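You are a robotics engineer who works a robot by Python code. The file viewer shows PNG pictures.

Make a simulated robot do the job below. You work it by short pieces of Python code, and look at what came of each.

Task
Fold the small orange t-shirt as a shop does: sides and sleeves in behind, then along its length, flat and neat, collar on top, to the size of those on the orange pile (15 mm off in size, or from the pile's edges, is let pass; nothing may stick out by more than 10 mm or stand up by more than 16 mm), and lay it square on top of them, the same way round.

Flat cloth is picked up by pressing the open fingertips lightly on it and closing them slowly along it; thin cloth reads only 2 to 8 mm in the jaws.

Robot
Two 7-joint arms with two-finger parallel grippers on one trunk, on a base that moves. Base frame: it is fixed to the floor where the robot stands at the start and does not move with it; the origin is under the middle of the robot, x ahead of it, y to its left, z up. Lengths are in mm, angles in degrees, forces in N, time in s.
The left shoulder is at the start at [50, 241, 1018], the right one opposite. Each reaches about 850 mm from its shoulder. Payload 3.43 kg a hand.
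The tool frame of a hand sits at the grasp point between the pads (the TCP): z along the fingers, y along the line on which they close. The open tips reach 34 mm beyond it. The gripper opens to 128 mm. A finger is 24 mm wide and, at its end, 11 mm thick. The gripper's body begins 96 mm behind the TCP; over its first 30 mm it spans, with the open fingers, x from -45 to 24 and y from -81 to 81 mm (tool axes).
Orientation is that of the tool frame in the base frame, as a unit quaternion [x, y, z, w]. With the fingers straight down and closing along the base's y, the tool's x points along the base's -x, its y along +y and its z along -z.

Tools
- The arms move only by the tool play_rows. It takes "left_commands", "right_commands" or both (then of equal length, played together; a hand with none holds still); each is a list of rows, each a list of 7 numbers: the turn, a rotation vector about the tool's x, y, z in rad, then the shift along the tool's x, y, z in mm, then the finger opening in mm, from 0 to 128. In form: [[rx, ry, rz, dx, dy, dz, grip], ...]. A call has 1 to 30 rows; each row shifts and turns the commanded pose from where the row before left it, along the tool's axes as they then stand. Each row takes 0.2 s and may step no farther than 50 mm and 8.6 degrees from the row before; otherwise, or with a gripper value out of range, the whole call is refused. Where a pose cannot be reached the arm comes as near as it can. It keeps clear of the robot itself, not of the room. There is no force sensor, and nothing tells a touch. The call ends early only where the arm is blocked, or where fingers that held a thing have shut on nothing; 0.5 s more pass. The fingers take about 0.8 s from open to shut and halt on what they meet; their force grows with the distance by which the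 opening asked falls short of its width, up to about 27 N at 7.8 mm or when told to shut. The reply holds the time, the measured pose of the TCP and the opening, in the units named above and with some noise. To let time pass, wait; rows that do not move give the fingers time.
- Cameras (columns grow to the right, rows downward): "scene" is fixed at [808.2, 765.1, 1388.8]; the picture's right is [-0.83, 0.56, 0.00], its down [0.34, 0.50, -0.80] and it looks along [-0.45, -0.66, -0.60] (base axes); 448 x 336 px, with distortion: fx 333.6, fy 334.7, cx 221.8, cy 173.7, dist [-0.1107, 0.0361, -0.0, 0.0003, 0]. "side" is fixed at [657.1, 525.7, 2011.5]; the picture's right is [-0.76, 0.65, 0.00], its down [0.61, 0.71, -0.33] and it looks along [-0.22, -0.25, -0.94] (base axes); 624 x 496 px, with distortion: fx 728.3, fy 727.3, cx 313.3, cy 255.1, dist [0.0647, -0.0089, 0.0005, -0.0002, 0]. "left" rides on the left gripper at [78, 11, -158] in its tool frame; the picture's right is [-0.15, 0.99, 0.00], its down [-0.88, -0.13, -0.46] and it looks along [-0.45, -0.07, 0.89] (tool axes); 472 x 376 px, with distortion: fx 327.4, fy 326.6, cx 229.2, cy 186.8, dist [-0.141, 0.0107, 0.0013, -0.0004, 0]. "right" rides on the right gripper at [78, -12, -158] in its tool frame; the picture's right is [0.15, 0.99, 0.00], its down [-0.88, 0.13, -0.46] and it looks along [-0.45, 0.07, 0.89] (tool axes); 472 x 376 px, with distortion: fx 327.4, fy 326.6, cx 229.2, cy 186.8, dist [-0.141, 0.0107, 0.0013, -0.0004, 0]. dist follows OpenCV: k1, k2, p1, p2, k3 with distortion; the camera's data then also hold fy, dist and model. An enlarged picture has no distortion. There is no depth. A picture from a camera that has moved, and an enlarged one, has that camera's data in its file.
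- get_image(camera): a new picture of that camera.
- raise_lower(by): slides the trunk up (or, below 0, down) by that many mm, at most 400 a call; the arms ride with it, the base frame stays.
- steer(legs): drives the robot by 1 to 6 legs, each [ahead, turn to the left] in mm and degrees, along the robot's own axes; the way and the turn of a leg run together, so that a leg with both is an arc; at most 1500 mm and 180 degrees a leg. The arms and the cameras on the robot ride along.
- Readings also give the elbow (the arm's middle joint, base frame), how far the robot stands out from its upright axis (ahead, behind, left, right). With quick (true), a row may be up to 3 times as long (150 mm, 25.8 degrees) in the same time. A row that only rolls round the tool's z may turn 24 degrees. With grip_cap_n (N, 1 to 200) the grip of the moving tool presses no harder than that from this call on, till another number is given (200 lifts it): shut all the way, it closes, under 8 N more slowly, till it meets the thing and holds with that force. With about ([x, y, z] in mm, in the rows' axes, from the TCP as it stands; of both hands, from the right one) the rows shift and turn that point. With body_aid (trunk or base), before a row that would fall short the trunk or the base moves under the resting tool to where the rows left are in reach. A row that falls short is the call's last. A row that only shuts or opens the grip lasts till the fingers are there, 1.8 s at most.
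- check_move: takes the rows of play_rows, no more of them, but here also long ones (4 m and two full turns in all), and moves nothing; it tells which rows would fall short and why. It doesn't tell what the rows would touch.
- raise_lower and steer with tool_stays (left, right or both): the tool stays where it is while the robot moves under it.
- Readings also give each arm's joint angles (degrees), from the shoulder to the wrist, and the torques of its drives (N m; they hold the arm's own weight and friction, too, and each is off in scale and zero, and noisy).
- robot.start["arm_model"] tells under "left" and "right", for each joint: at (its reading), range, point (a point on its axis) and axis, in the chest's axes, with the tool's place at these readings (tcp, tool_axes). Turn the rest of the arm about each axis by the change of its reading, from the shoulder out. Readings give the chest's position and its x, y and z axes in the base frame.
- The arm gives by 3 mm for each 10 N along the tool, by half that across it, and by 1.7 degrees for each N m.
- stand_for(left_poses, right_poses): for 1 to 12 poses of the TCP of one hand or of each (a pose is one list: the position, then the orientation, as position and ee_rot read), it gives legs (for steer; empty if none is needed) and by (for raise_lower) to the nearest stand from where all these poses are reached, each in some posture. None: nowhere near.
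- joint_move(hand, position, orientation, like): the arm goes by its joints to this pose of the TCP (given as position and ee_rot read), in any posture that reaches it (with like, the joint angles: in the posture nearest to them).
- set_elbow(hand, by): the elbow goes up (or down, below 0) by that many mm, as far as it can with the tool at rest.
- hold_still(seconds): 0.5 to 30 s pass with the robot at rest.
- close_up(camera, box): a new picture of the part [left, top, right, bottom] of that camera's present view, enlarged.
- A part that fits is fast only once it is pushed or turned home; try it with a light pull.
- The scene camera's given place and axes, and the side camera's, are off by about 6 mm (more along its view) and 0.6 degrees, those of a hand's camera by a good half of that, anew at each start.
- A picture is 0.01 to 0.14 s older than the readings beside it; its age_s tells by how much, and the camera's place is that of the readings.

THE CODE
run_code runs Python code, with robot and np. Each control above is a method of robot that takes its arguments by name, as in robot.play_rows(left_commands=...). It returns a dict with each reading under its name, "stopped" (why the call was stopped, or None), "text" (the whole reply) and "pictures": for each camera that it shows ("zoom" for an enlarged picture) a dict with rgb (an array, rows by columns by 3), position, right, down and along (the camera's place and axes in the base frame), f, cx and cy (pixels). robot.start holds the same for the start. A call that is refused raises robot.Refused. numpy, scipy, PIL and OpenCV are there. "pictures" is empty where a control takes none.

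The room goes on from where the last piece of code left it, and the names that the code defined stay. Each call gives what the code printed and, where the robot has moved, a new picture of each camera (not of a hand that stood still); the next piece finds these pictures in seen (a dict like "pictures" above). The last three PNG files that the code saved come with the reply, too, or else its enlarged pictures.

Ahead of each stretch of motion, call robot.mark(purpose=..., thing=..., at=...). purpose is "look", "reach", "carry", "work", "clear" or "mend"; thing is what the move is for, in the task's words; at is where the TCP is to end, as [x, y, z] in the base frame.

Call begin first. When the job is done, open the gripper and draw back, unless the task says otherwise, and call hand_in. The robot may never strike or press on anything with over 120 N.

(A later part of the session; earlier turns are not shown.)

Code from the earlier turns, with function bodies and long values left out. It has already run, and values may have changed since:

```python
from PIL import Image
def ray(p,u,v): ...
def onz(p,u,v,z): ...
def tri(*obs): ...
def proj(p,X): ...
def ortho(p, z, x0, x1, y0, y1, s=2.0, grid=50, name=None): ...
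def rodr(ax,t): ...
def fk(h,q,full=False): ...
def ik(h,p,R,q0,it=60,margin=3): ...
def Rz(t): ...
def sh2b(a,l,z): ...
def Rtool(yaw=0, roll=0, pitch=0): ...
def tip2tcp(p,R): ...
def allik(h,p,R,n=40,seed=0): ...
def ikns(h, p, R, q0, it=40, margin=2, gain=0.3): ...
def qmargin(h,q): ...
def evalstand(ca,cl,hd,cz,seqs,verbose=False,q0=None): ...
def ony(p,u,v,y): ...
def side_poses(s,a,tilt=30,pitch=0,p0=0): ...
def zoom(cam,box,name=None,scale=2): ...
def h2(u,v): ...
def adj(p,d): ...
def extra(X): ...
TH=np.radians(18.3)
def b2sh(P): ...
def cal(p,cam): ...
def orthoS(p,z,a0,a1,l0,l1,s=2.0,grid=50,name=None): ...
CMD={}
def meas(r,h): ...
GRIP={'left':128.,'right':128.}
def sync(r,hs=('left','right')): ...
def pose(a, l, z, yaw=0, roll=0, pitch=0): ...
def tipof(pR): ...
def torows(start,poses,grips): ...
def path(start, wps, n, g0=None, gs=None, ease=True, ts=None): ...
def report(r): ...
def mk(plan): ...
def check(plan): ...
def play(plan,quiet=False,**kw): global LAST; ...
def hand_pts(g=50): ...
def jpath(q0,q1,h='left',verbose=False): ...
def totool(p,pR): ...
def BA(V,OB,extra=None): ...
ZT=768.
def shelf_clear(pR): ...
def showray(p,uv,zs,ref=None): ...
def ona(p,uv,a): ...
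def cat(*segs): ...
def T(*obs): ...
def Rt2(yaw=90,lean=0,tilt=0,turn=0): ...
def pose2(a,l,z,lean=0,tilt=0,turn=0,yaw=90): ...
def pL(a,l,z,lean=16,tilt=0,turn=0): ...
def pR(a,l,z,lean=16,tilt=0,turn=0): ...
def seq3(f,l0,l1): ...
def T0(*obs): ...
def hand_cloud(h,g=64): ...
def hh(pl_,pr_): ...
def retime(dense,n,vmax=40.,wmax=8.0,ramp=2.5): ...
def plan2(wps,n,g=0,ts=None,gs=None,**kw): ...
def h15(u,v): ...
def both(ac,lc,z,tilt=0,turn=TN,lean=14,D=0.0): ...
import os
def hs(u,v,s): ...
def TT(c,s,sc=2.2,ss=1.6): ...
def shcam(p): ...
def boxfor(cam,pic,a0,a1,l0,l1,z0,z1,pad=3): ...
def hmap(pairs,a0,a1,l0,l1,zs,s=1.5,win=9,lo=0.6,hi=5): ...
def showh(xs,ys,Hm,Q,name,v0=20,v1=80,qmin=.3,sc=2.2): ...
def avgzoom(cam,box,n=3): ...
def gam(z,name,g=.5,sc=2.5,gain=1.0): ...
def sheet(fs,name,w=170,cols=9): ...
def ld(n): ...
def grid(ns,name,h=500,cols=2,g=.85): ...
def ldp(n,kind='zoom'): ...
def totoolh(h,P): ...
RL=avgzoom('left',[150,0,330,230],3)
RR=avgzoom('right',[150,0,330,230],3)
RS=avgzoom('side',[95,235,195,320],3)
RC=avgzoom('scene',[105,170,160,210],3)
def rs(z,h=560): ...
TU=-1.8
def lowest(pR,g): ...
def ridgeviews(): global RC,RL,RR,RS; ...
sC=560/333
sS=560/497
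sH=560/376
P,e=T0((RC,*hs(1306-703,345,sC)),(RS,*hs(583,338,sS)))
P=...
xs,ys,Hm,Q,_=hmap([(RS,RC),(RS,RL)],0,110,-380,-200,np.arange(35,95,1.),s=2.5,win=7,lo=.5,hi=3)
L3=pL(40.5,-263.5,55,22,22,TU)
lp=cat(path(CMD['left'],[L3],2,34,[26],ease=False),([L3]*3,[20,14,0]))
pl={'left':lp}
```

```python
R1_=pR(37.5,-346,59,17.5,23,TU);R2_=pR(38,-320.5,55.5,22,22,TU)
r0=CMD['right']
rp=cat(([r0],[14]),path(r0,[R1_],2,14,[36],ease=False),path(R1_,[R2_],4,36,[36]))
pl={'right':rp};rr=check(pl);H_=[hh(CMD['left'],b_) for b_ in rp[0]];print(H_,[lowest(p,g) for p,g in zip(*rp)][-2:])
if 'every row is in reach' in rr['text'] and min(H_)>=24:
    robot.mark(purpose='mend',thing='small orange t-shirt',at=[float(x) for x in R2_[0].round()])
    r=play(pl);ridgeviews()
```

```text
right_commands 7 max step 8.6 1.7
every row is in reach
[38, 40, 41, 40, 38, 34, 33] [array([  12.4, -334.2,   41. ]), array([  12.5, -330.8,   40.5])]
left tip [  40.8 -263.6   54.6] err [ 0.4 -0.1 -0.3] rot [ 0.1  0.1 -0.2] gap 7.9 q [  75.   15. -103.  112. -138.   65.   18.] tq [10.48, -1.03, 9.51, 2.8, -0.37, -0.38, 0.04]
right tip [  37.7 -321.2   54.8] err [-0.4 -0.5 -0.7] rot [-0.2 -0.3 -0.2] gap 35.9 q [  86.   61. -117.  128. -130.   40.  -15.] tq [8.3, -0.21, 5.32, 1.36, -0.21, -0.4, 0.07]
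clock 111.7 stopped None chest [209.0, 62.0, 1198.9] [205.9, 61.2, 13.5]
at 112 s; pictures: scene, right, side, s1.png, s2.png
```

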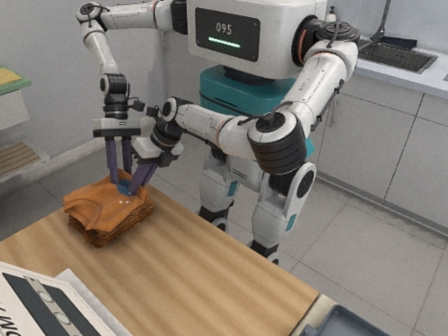

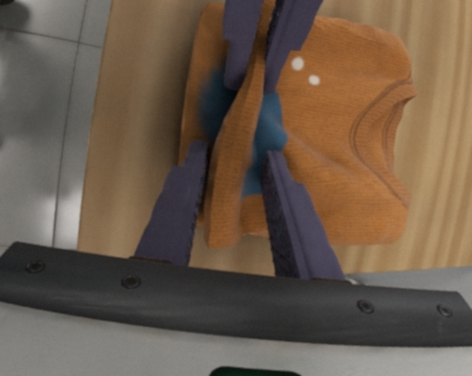

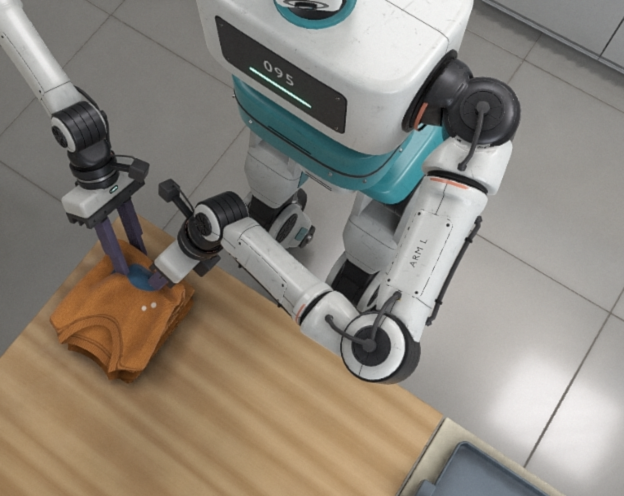

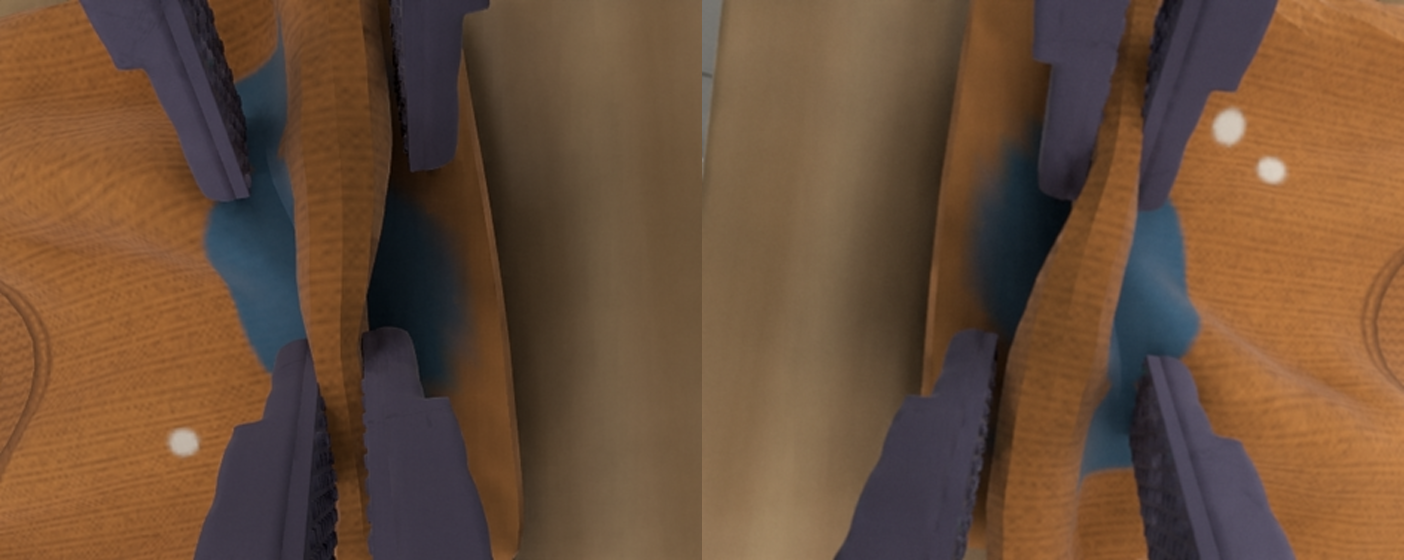

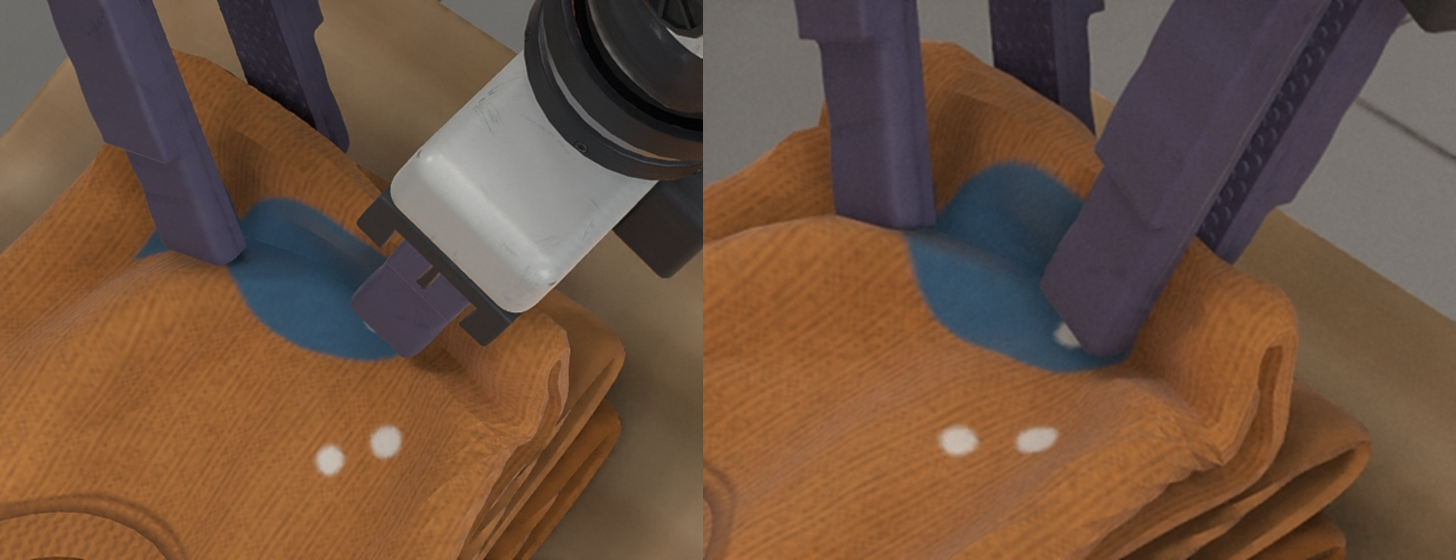

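```python
for h in('left','right'):print(h,tipof(CMD[h]).round(1),GRIP[h])
P,e=T0((RC,*hs(930-703,42,sC)),(RS,*hs(170,42,sS)));print('ridge right end',P,e,totoolh('right',P))
cr=cal(robot.get_image(camera='right')['pictures']['right'],'right')
print('right end, right cam',[b2sh(onz(cr,222,246,ZT+z)).round(1) for z in(65,75)])
for uv in((995-703,67),(1060-703,103)):
    for a_ in(14,20,26):
        o,d=ray(RC,*hs(*uv,sC));o=b2sh(o);d=Rz(TH).T@d;t=(a_-o[0])/d[0];P=o+t*d-[0,0,ZT];print(uv,P.round(1),totoolh('right',P))
P,e=T0((RC,*hs(1290-703,300,sC)),(RS,*hs(563,325,sS)));print('ridge left end',P,e,totoolh('left',P))
P,e=T0((RC,*hs(1067-703,335,sC)),(RS,*hs(368,326,sS)));print('eye',P,e,totoolh('left',P))
print('bub2',T0((RC,*hs(958-703,440,sC)),(RS,*hs(330,460,sS))))
```

```text
left [  40.5 -263.5   55. ] 0
right [  38.  -320.5   55.5] 36.0
ridge right end [  12.6 -365.2   67. ] [0.9 0.9] [-34.8 -17.9 -35.3]
right end, right cam [array([  28.6, -374. ,  833. ]), array([  23.9, -370.8,  843. ])]
(292, 67) [  14.  -335.7   73.8] [ -5.1 -14.9 -29.9]
(292, 67) [  20.  -326.2   81.6] [  5.8  -6.7 -31. ]
(292, 67) [  26.  -316.7   89.4] [ 16.6   1.5 -32.1]
(357, 103) [  14.  -311.9   74.2] [ 17.1 -15.5 -21.6]
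(357, 103) [  20.  -302.8   82. ] [ 27.7  -7.3 -22.8]
(357, 103) [  26.  -293.6   89.8] [ 38.3   0.9 -24. ]
ridge left end [  27.3 -217.1   71.8] [0.9 0.9] [-34.7   7.3 -36.7]
eye [  51.5 -271.8   48.8] [1. 1.] [ 3.6 -8.1 12.2]
bub2 (array([  91.4, -257.2,   52.9]), array([0.2, 0.2]))
at 112 s; pictures: none, as the robot has not moved
```

```python
R3_=pR(38.6,-320.5,55.5,22,22,TU)
rp=([R3_]*5,[31,26,20,14,0])
pl={'right':rp};rr=check(pl)
robot.mark(purpose='mend',thing='small orange t-shirt',at=[float(x) for x in R3_[0].round()])
r=play(pl);ridgeviews()
AS=avgzoom('side',[45,250,200,385],2);AC=avgzoom('scene',[57,172,160,250],2)
ims=[orthoS(p,ZT+55,-20,250,-420,-170,2.3,50) for p in (AS,AC)]
Image.fromarray(np.hstack(ims)).save('s3.png')
```

```text
right_commands 5 max step 0.6 0.0
every row is in reach
left tip [  40.8 -263.5   54.6] err [ 0.4 -0.  -0.3] rot [ 0.1  0.1 -0.2] gap 7.9 q [  75.   15. -103.  112. -138.   65.   18.] tq [10.59, -1.12, 9.6, 2.75, -0.4, -0.35, 0.04]
right tip [  38.3 -321.3   55.1] err [-0.3 -0.9 -0.4] rot [ 0.2  0.  -0.2] gap 7.6 q [  86.   62. -117.  128. -128.   39.  -16.] tq [8.69, -0.02, 5.02, 1.45, -0.08, -0.36, 0.03]
clock 118.5 stopped None chest [209.1, 62.1, 1198.9] [205.9, 61.2, 13.5]
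at 119 s; pictures: scene, right, side, s1.png, s2.png, s3.png
```

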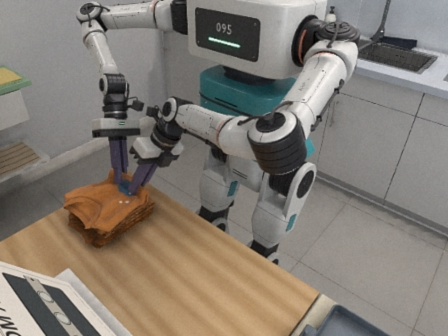

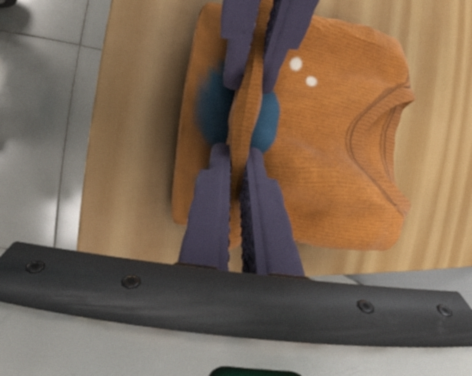

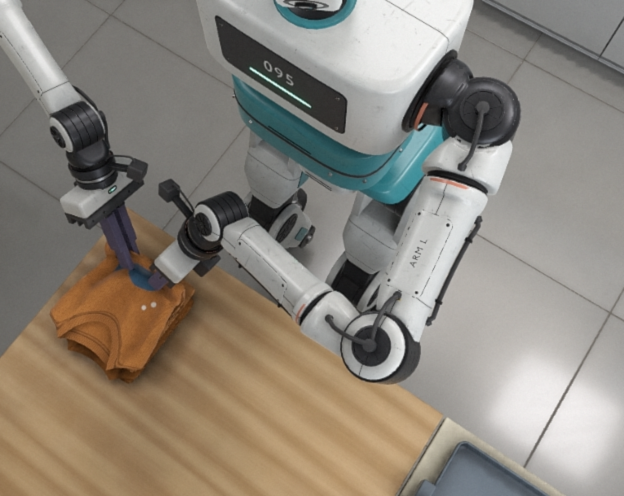

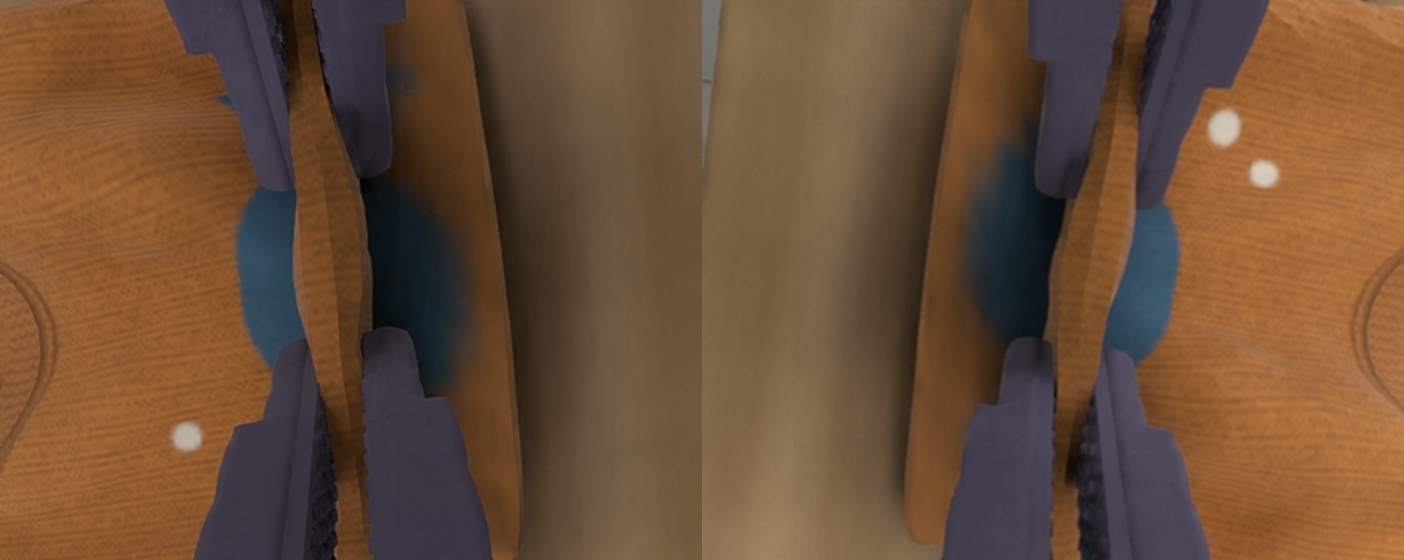

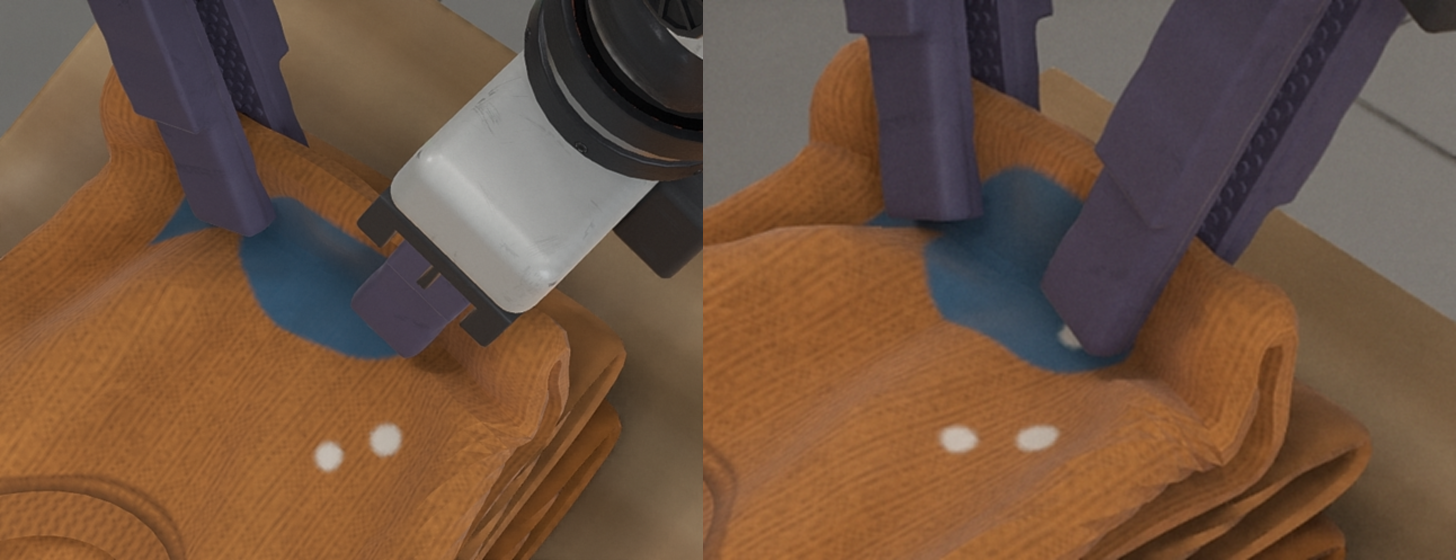

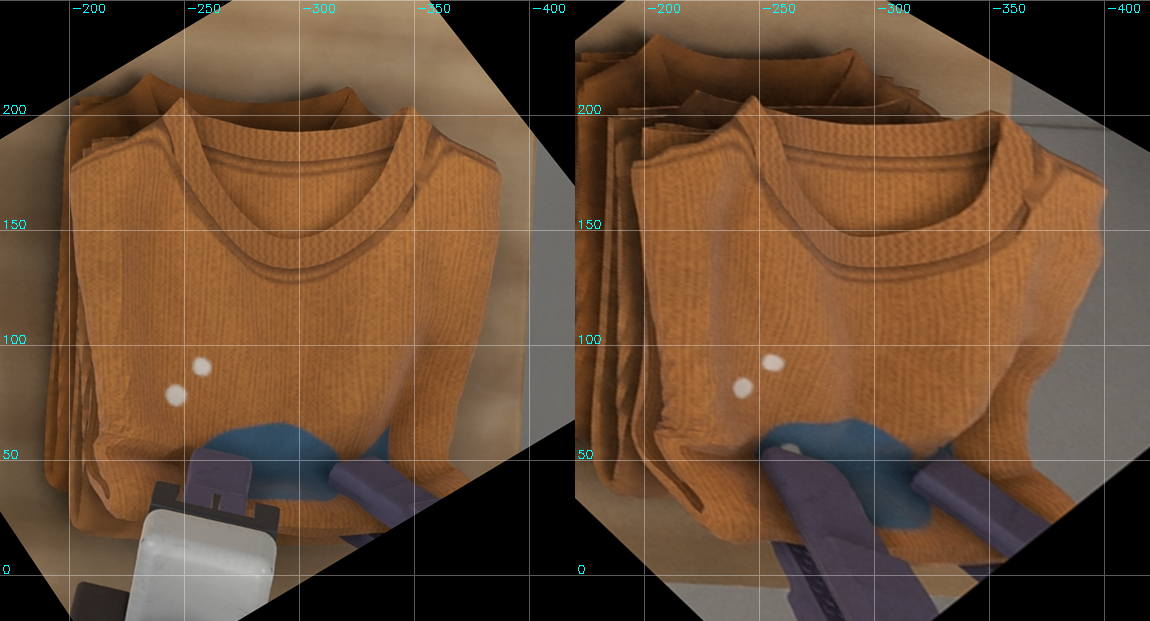

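```python
wp=[(68,-293,82,20,TU,22,28.1),(112,-294.5,120,17,TU,23,28.6),(165,-296,162,13,TU,24,29.1),(215,-297,192,9,TU,25,29.6),(248,-297.5,190,8,TU,25,29.6),(256,-297.5,176,8,TU,25,29.6)]
pl=plan2(wp,14)
rr=check(pl);H_=[hh(a_,b_) for a_,b_ in zip(pl['left'][0],pl['right'][0])];print(H_,min(shelf_clear(p) for p in pl['left'][0]))
if 'every row is in reach' in rr['text'] and min(H_)>=24:
    robot.mark(purpose='mend',thing='small orange t-shirt',at=[float(x) for x in pl['right'][0][-1][0].round()])
    r=play(pl)
    ZC2=cal(zoom('scene',[0,120,140,270],'s1.png',2.2),'scene')
    ZS2=cal(zoom('side',[0,280,200,480],'s2.png',1.5),'side')
    ZL=cal(zoom('left',[130,0,380,260]),'left');ZR=cal(zoom('right',[90,0,340,260]),'right')
    Image.fromarray(np.hstack([rs(ZL),rs(ZR)])).save('s3.png')
```

```text
left_commands 14 max step 25.8 1.8
right_commands 14 max step 25.9 1.8
every row is in reach
[33, 33, 34, 34, 34, 34, 33, 33, 33, 32, 32, 32, 32, 32] 185.9389755832968
left tip [ 257.1 -270.6  175. ] err [ 0.1 -0.1 -0.5] rot [-0.  -0.2  0. ] gap 7.8 q [ 85.   4. -84.  51. -87.  68. -44.] tq [16.07, 0.47, 8.1, 1.95, 0.05, -0.71, 0.1]
right tip [ 255.1 -324.8  176.1] err [-0.2 -0.3 -0.4] rot [-0.1 -0.4  0. ] gap 7.5 q [  94.   30. -102.   62.  -62.   66.  -70.] tq [16.76, -0.52, 5.85, -0.98, 0.37, -0.29, 0.09]
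clock 121.8 stopped None chest [209.1, 62.1, 1201.5] [205.9, 61.2, 13.5]
at 123 s; pictures: scene, right, left, side, s1.png, s2.png, s3.png
```

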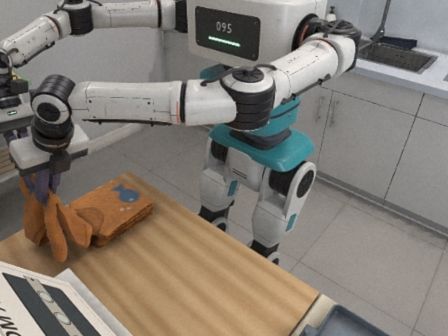

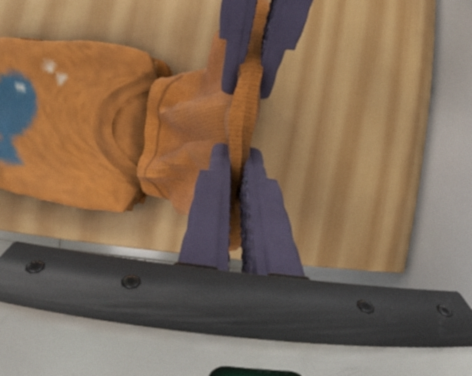

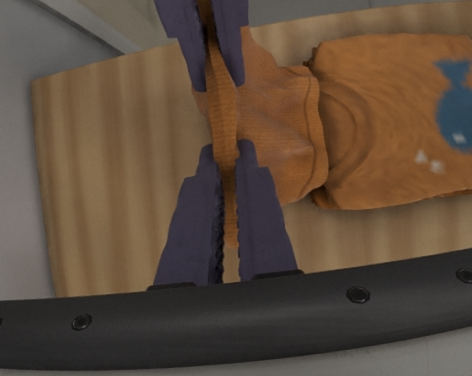

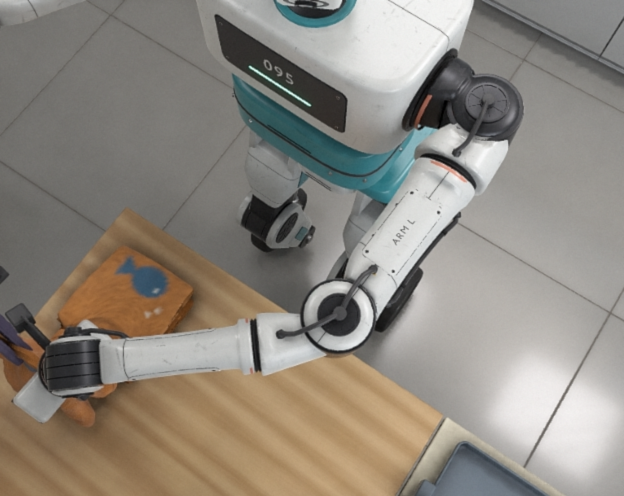

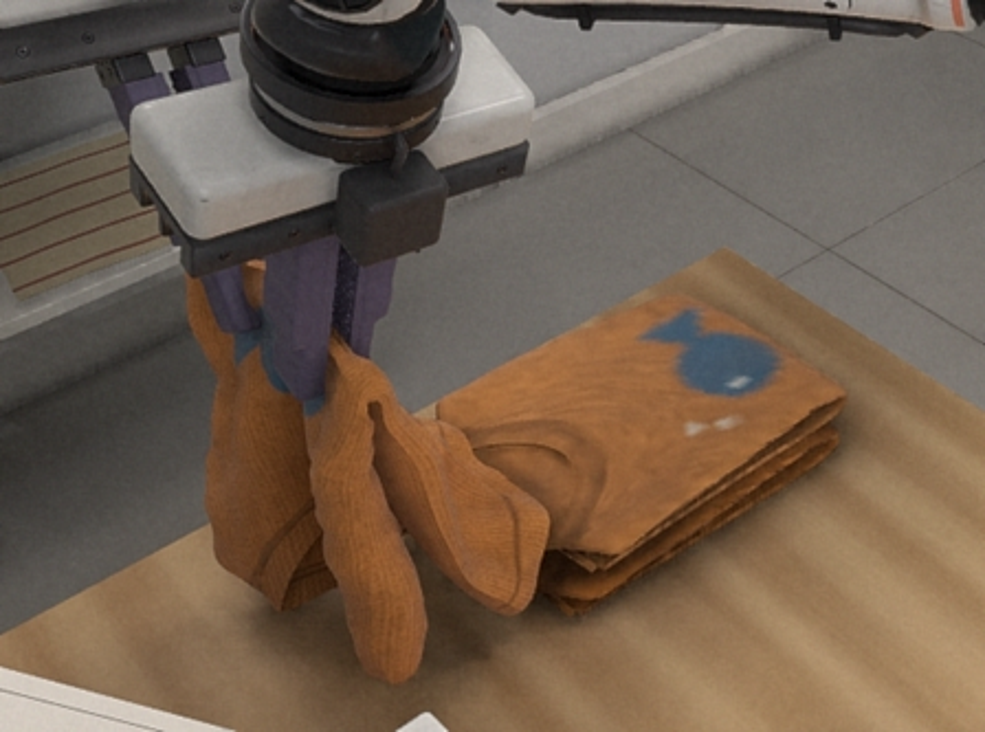

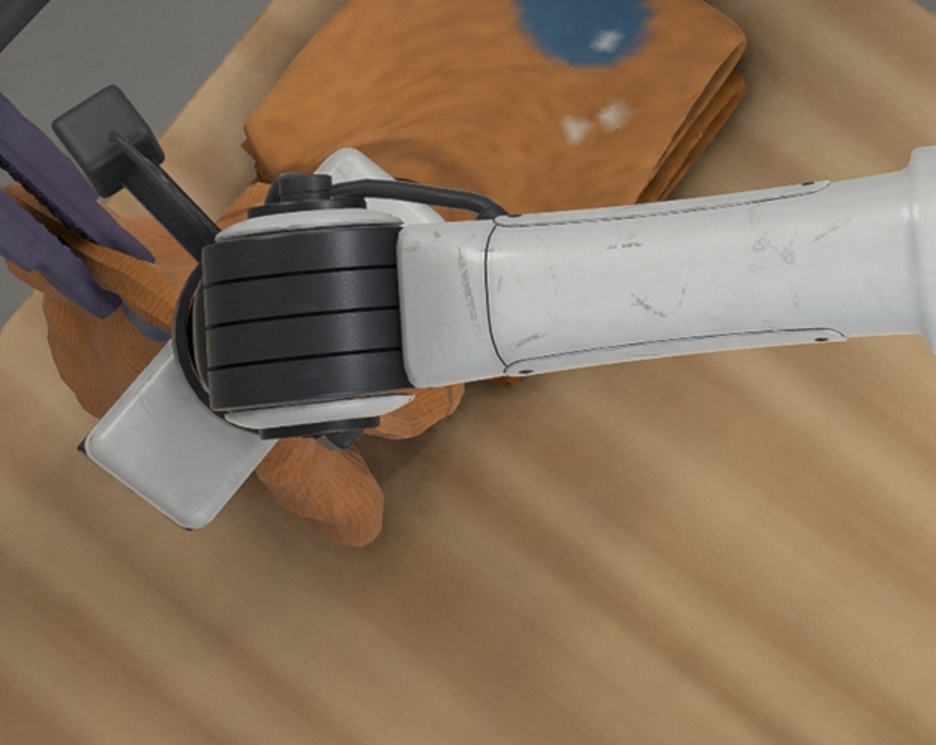

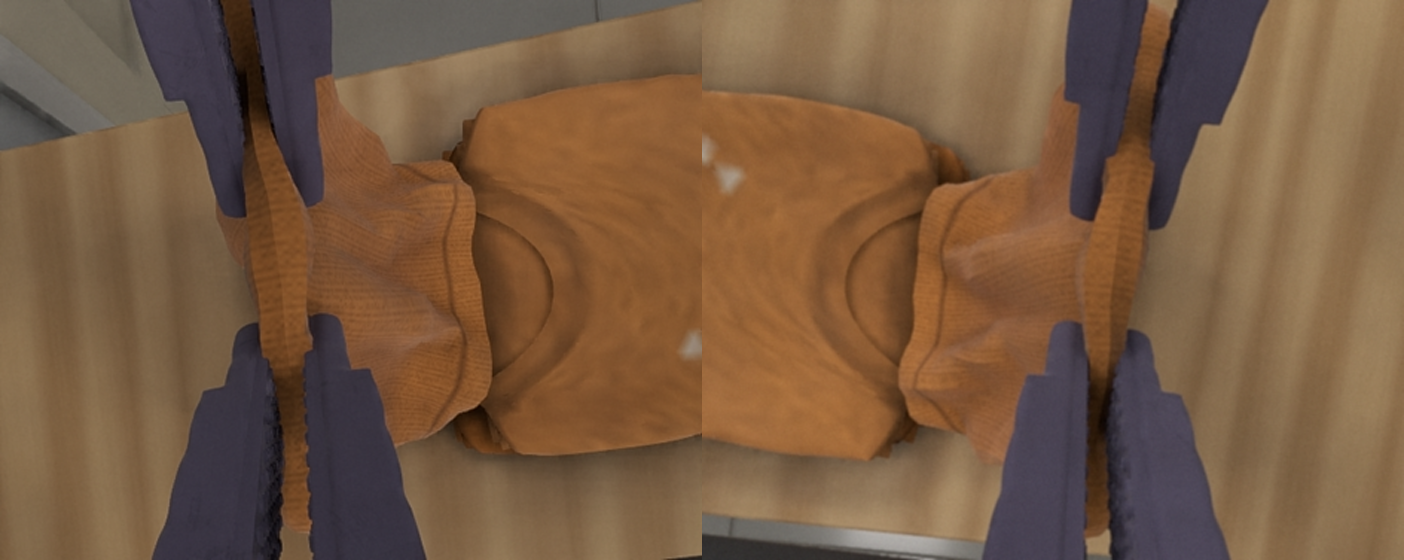

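```python
wp=[(270,-297.5,194,8,TU,25,29.6),(292,-297.5,196,8,TU,25,29.6),(294,-297.5,176,8,TU,25,29.6)]
pl=plan2(wp,7)
rr=check(pl);H_=[hh(a_,b_) for a_,b_ in zip(pl['left'][0],pl['right'][0])];print(H_,min(shelf_clear(p) for p in pl['left'][0]))
def hangviews():
    global ZC2,ZS2,ZL,ZR
    ZC2=cal(zoom('scene',[0,120,140,270],'s1.png',2.2),'scene')
    ZS2=cal(zoom('side',[0,280,200,480],'s2.png',1.5),'side')
    ZL=cal(zoom('left',[130,0,380,260]),'left');ZR=cal(zoom('right',[90,0,340,260]),'right')
    Image.fromarray(np.hstack([rs(ZL),rs(ZR)])).save('s3.png')
if 'every row is in reach' in rr['text'] and min(H_)>=24:
    robot.mark(purpose='mend',thing='small orange t-shirt',at=[float(x) for x in pl['right'][0][-1][0].round()])
    r=play(pl);hangviews()
```

```text
left_commands 7 max step 16.1 0.0
right_commands 7 max step 16.1 0.0
every row is in reach
[32, 32, 32, 32, 32, 32, 32] 167.4494397798594
left tip [ 295.2 -271.   175.1] err [ 0.3 -0.4 -0.4] rot [-0.1 -0.1  0.1] gap 7.8 q [ 86.  -6. -81.  27. -84.  70. -58.] tq [16.02, -0.75, 5.26, 1.69, 0.16, -0.6, 0.0]
right tip [ 292.5 -325.5  176.3] err [-0.9 -0.9 -0.2] rot [-0.1 -0.4  0. ] gap 7.5 q [ 92.  21. -99.  44. -60.  71. -78.] tq [17.9, -0.06, 4.56, -0.88, 0.48, -0.19, 0.06]
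clock 124.8 stopped None chest [209.1, 62.1, 1201.5] [205.9, 61.2, 13.5]
at 127 s; pictures: scene, right, left, side, s1.png, s2.png, s3.png
```

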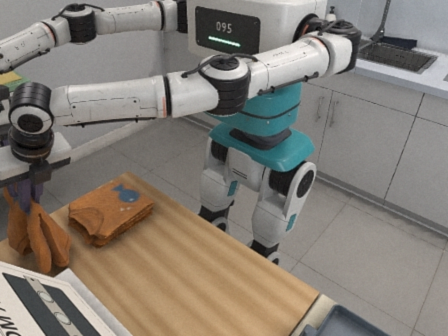

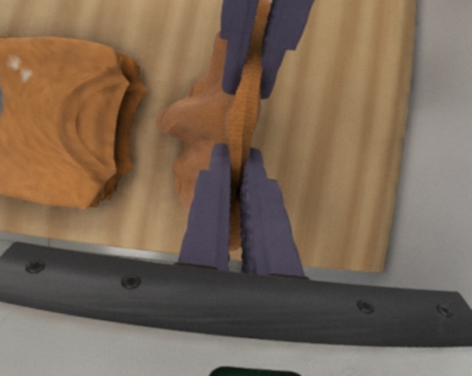

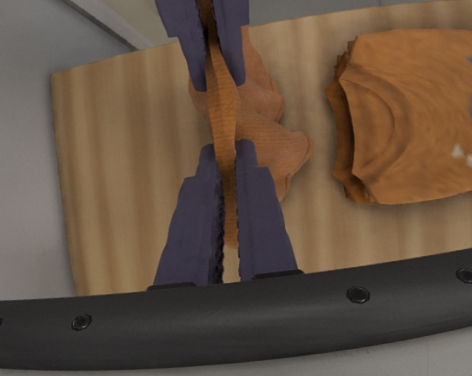

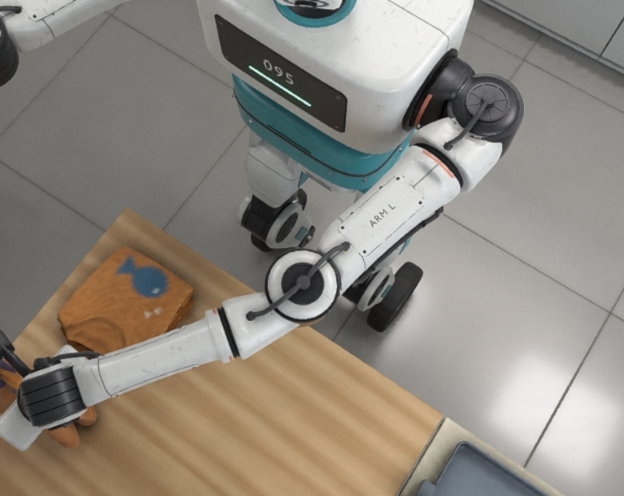

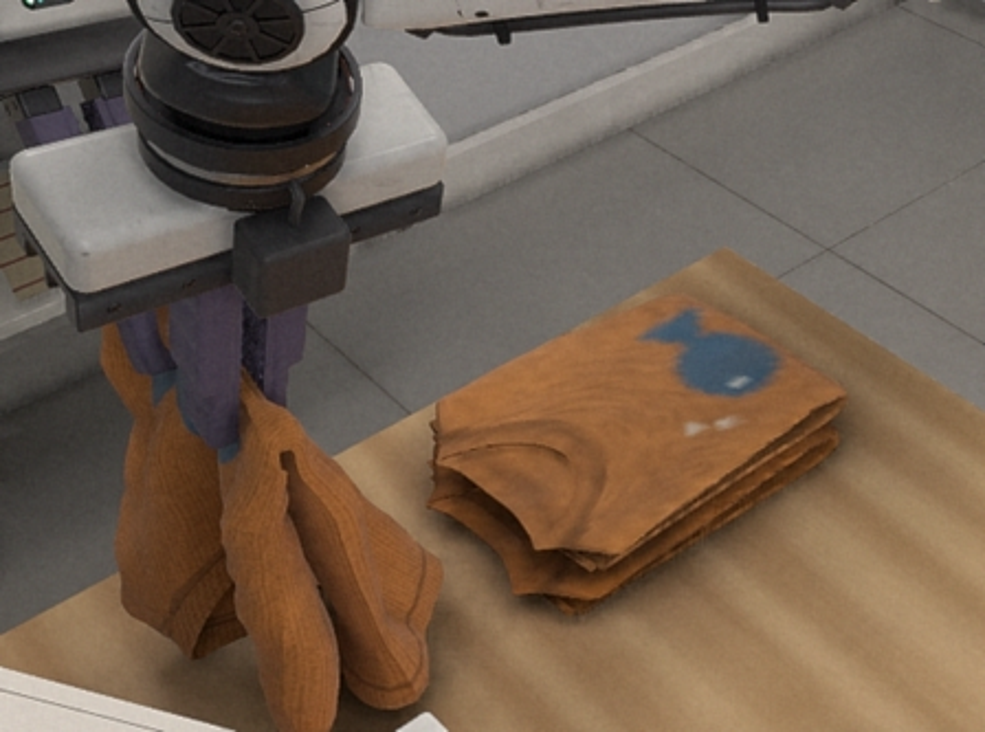

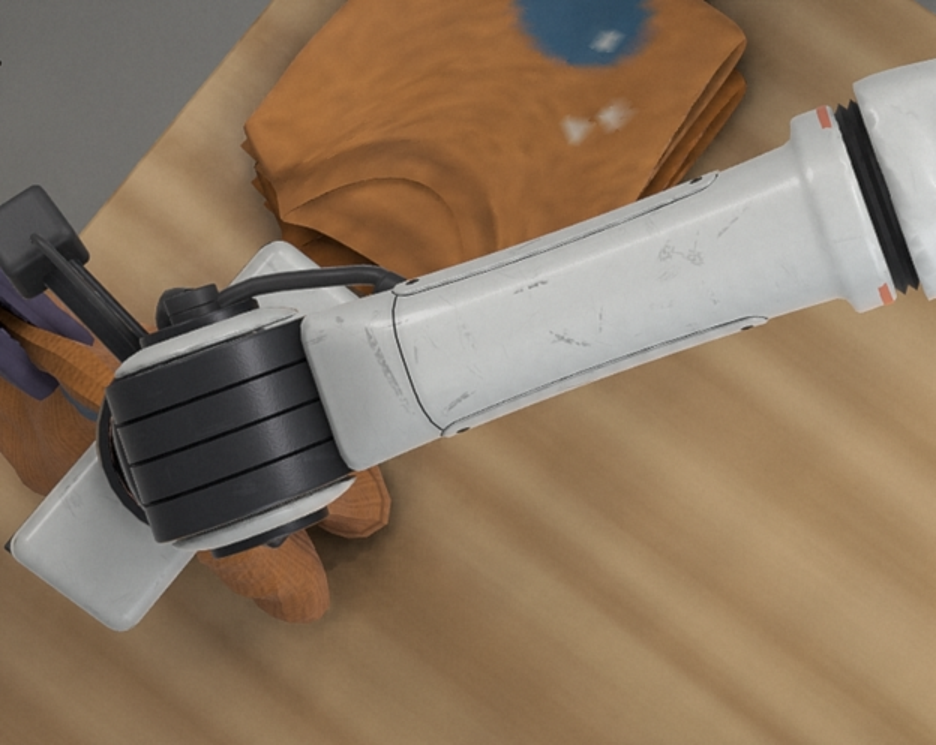

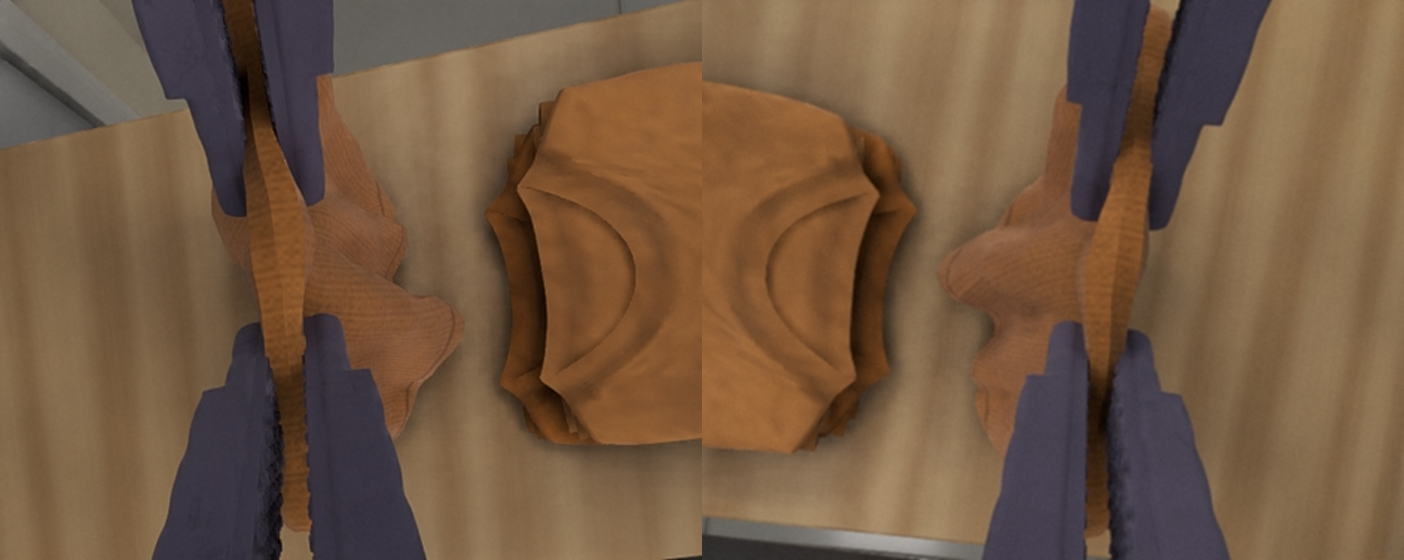

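```python
A1=avgzoom('scene',[0,195,95,290],3);gam(A1,'s1.png',.8,2.6,1.15)
A2=avgzoom('left',[215,30,345,225],2);A3=avgzoom('right',[125,30,255,225],2)
Image.fromarray(np.hstack([rs(A2),rs(A3)])).save('s2.png')
A4=avgzoom('side',[0,340,130,460],2);gam(A4,'s3.png',.8,1.6,1.15)
print('bulge',T0((ZC2,*hs(441,566,2.2)),(ZL,*hs(463,318,sH)),(ZR,*hs(937-703,268,sH))))
print('hem left',T0((ZC2,*hs(400,707,2.2)),(ZS2,*hs(368,537,1.5))))
print('shoulder R',T0((ZC2,*hs(125,607,2.2)),(ZS2,*hs(28,487,1.5))))
```

```text
bulge (array([ 233.6, -282.5,   21.8]), array([2.1, 0.9, 2.8]))
hem left (array([ 292.6, -233.3,    5.4]), array([0.2, 0.2]))
shoulder R (array([ 350.1, -363.9,   36.3]), array([0.5, 0.5]))
at 127 s; pictures: s1.png, s2.png, s3.png
```

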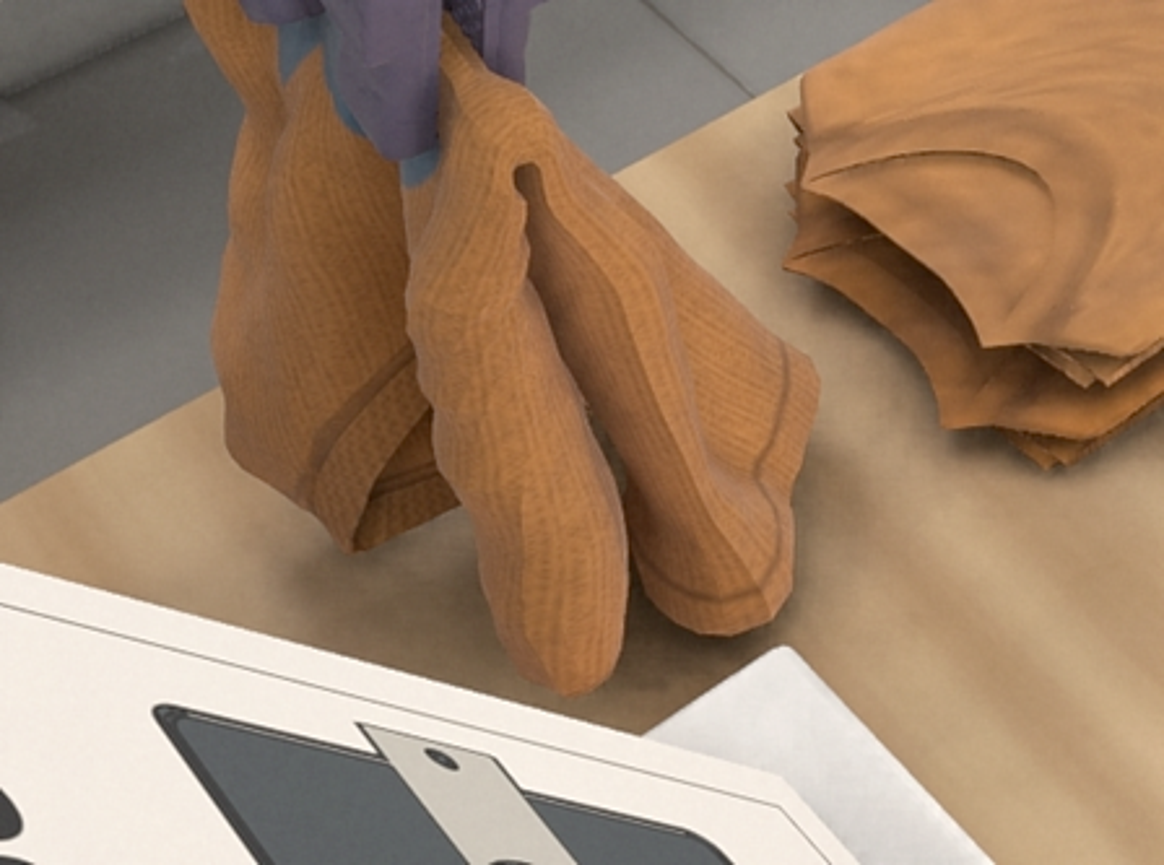

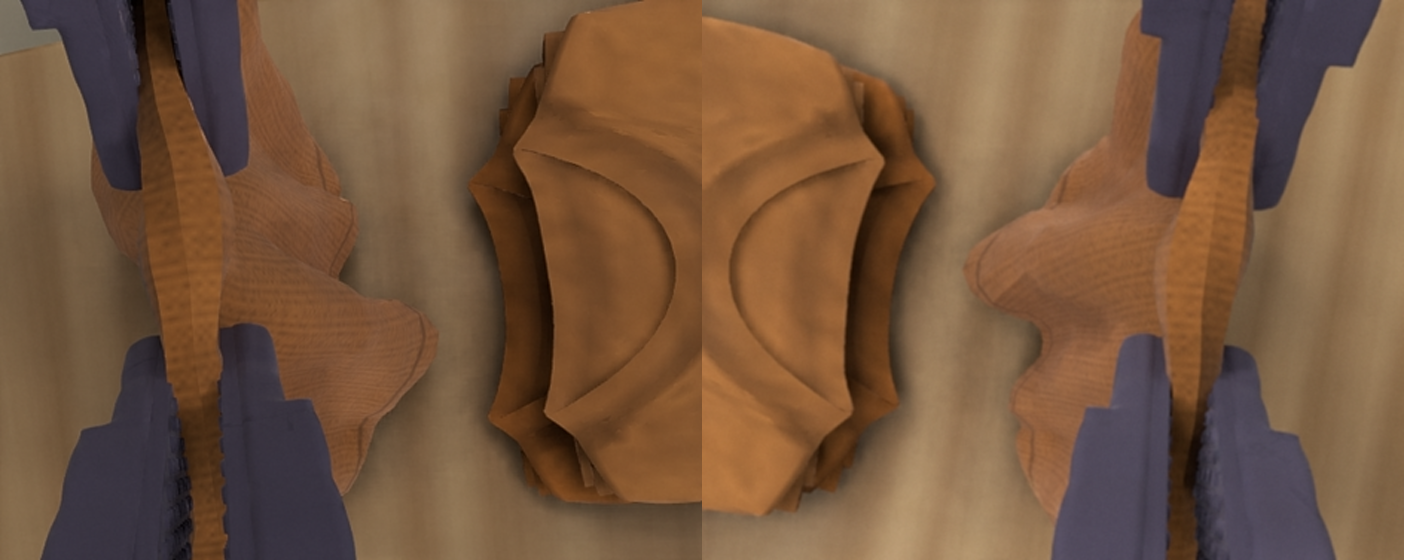

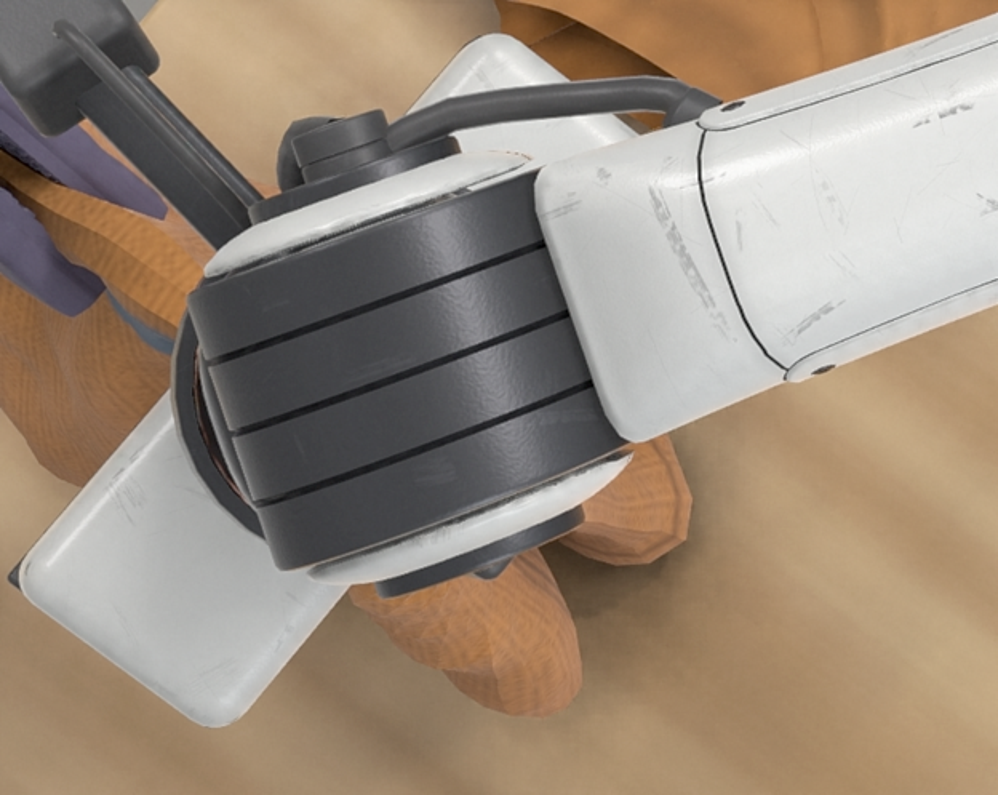

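```python
print('shoulder L',T0((A1,*hs(572,697,2.6)),(A4,*hs(540,716,1.6))))
print('shoulder L side',T0((A1,*hs(622,610,2.6)),(A4,*hs(581,665,1.6))))
print('shoulder R',T0((A1,*hs(230,455,2.6)),(A4,*hs(45,468,1.6))))
print('hem L',T0((A1,*hs(768,622,2.6)),(A4,*hs(685,540,1.6))))
o,d=ray(A1,*hs(353,551,2.6));o=b2sh(o);d=Rz(TH).T@d
for z_ in(8,14,20):t=(ZT+z_-o[2])/d[2];print('tip R',(o+t*d-[0,0,ZT]).round())
ims=[orthoS(cal(p,c),ZT+20,180,340,-400,-190,3,20) for p,c in((ldp(int(sorted(f for f in os.listdir('pics') if f.endswith('_left.png'))[-1][:3]),'left'),'left'),(ldp(int(sorted(f for f in os.listdir('pics') if f.endswith('_right.png'))[-1][:3]),'right'),'right'))]
Image.fromarray(np.hstack(ims)).save('s1.png')
```

```text
shoulder L (array([ 334.1, -226.5,   29.4]), array([1.2, 1.2]))
shoulder L side (array([ 317.6, -217.7,   53.7]), array([0.8, 0.8]))
shoulder R (array([ 350.2, -366.6,   33. ]), array([0.1, 0.1]))
hem L (array([ 284.8, -229.3,    6.4]), array([0.3, 0.3]))
tip R [ 341. -336.    8.]
tip R [ 342. -330.   14.]
tip R [ 343. -323.   20.]
at 127 s; pictures: s1.png
```

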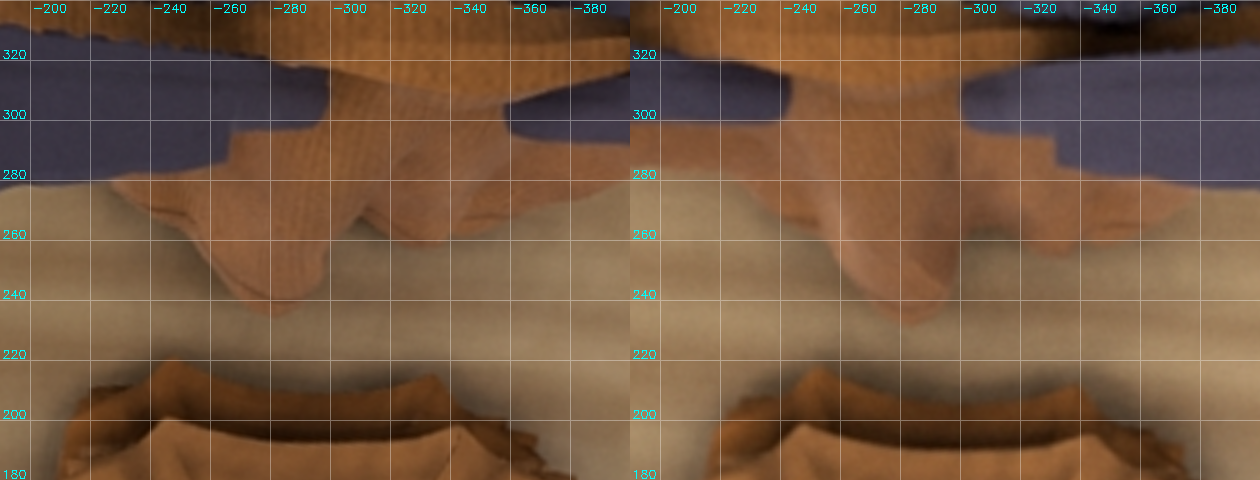

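```python
wp=[(252,-297.5,170,9,TU,23.3,28.7),(210,-297,163,11,TU,23,28.5),(168,-296,152,14,TU,23,28.5),(130,-294.5,132,18,TU,23,28.5),(99,-293,104,22,TU,23,28.5)]
pl=plan2(wp,13)
rr=check(pl);H_=[hh(a_,b_) for a_,b_ in zip(pl['left'][0],pl['right'][0])];print(H_)
def layviews(z=45):
    global ZC2,ZS2
    ZC2=avgzoom('scene',[45,160,175,265],2);gam(ZC2,'s1.png',.9,2.2,1.1)
    ZS2=avgzoom('side',[25,235,205,400],2);gam(ZS2,'s2.png',.9,1.6,1.1)
    ims=[orthoS(p,ZT+z,-20,270,-420,-170,2.3,50) for p in (ZS2,ZC2)]
    Image.fromarray(np.hstack(ims)).save('s3.png')
if 'every row is in reach' in rr['text'] and min(H_)>=24:
    robot.mark(purpose='carry',thing='small orange t-shirt',at=[float(x) for x in pl['right'][0][-1][0].round()])
    r=play(pl);layviews()
```

```text
left_commands 13 max step 22.2 2.0
right_commands 13 max step 22.2 2.0
every row is in reach
[33, 33, 34, 34, 34, 34, 34, 34, 34, 34, 34, 34, 34]
left tip [ 100.3 -265.2  103.1] err [ 0.6 -0.3 -0.3] rot [-0.   0.4  0.1] gap 7.8 q [  82.   17.  -99.  106. -126.   60.    8.] tq [12.01, -0.7, 10.5, 1.7, -0.33, -0.55, -0.01]
right tip [  98.  -321.8  103.6] err [-0.  -0.6 -0.8] rot [-0.2  0.1 -0.1] gap 7.5 q [  96.   57. -117.  119. -107.   39.  -29.] tq [10.92, -0.99, 5.96, -0.14, 0.09, -0.35, -0.02]
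clock 129.6 stopped None chest [209.1, 62.1, 1200.3] [205.9, 61.2, 13.5]
at 130 s; pictures: scene, right, left, side, s1.png, s2.png, s3.png
```

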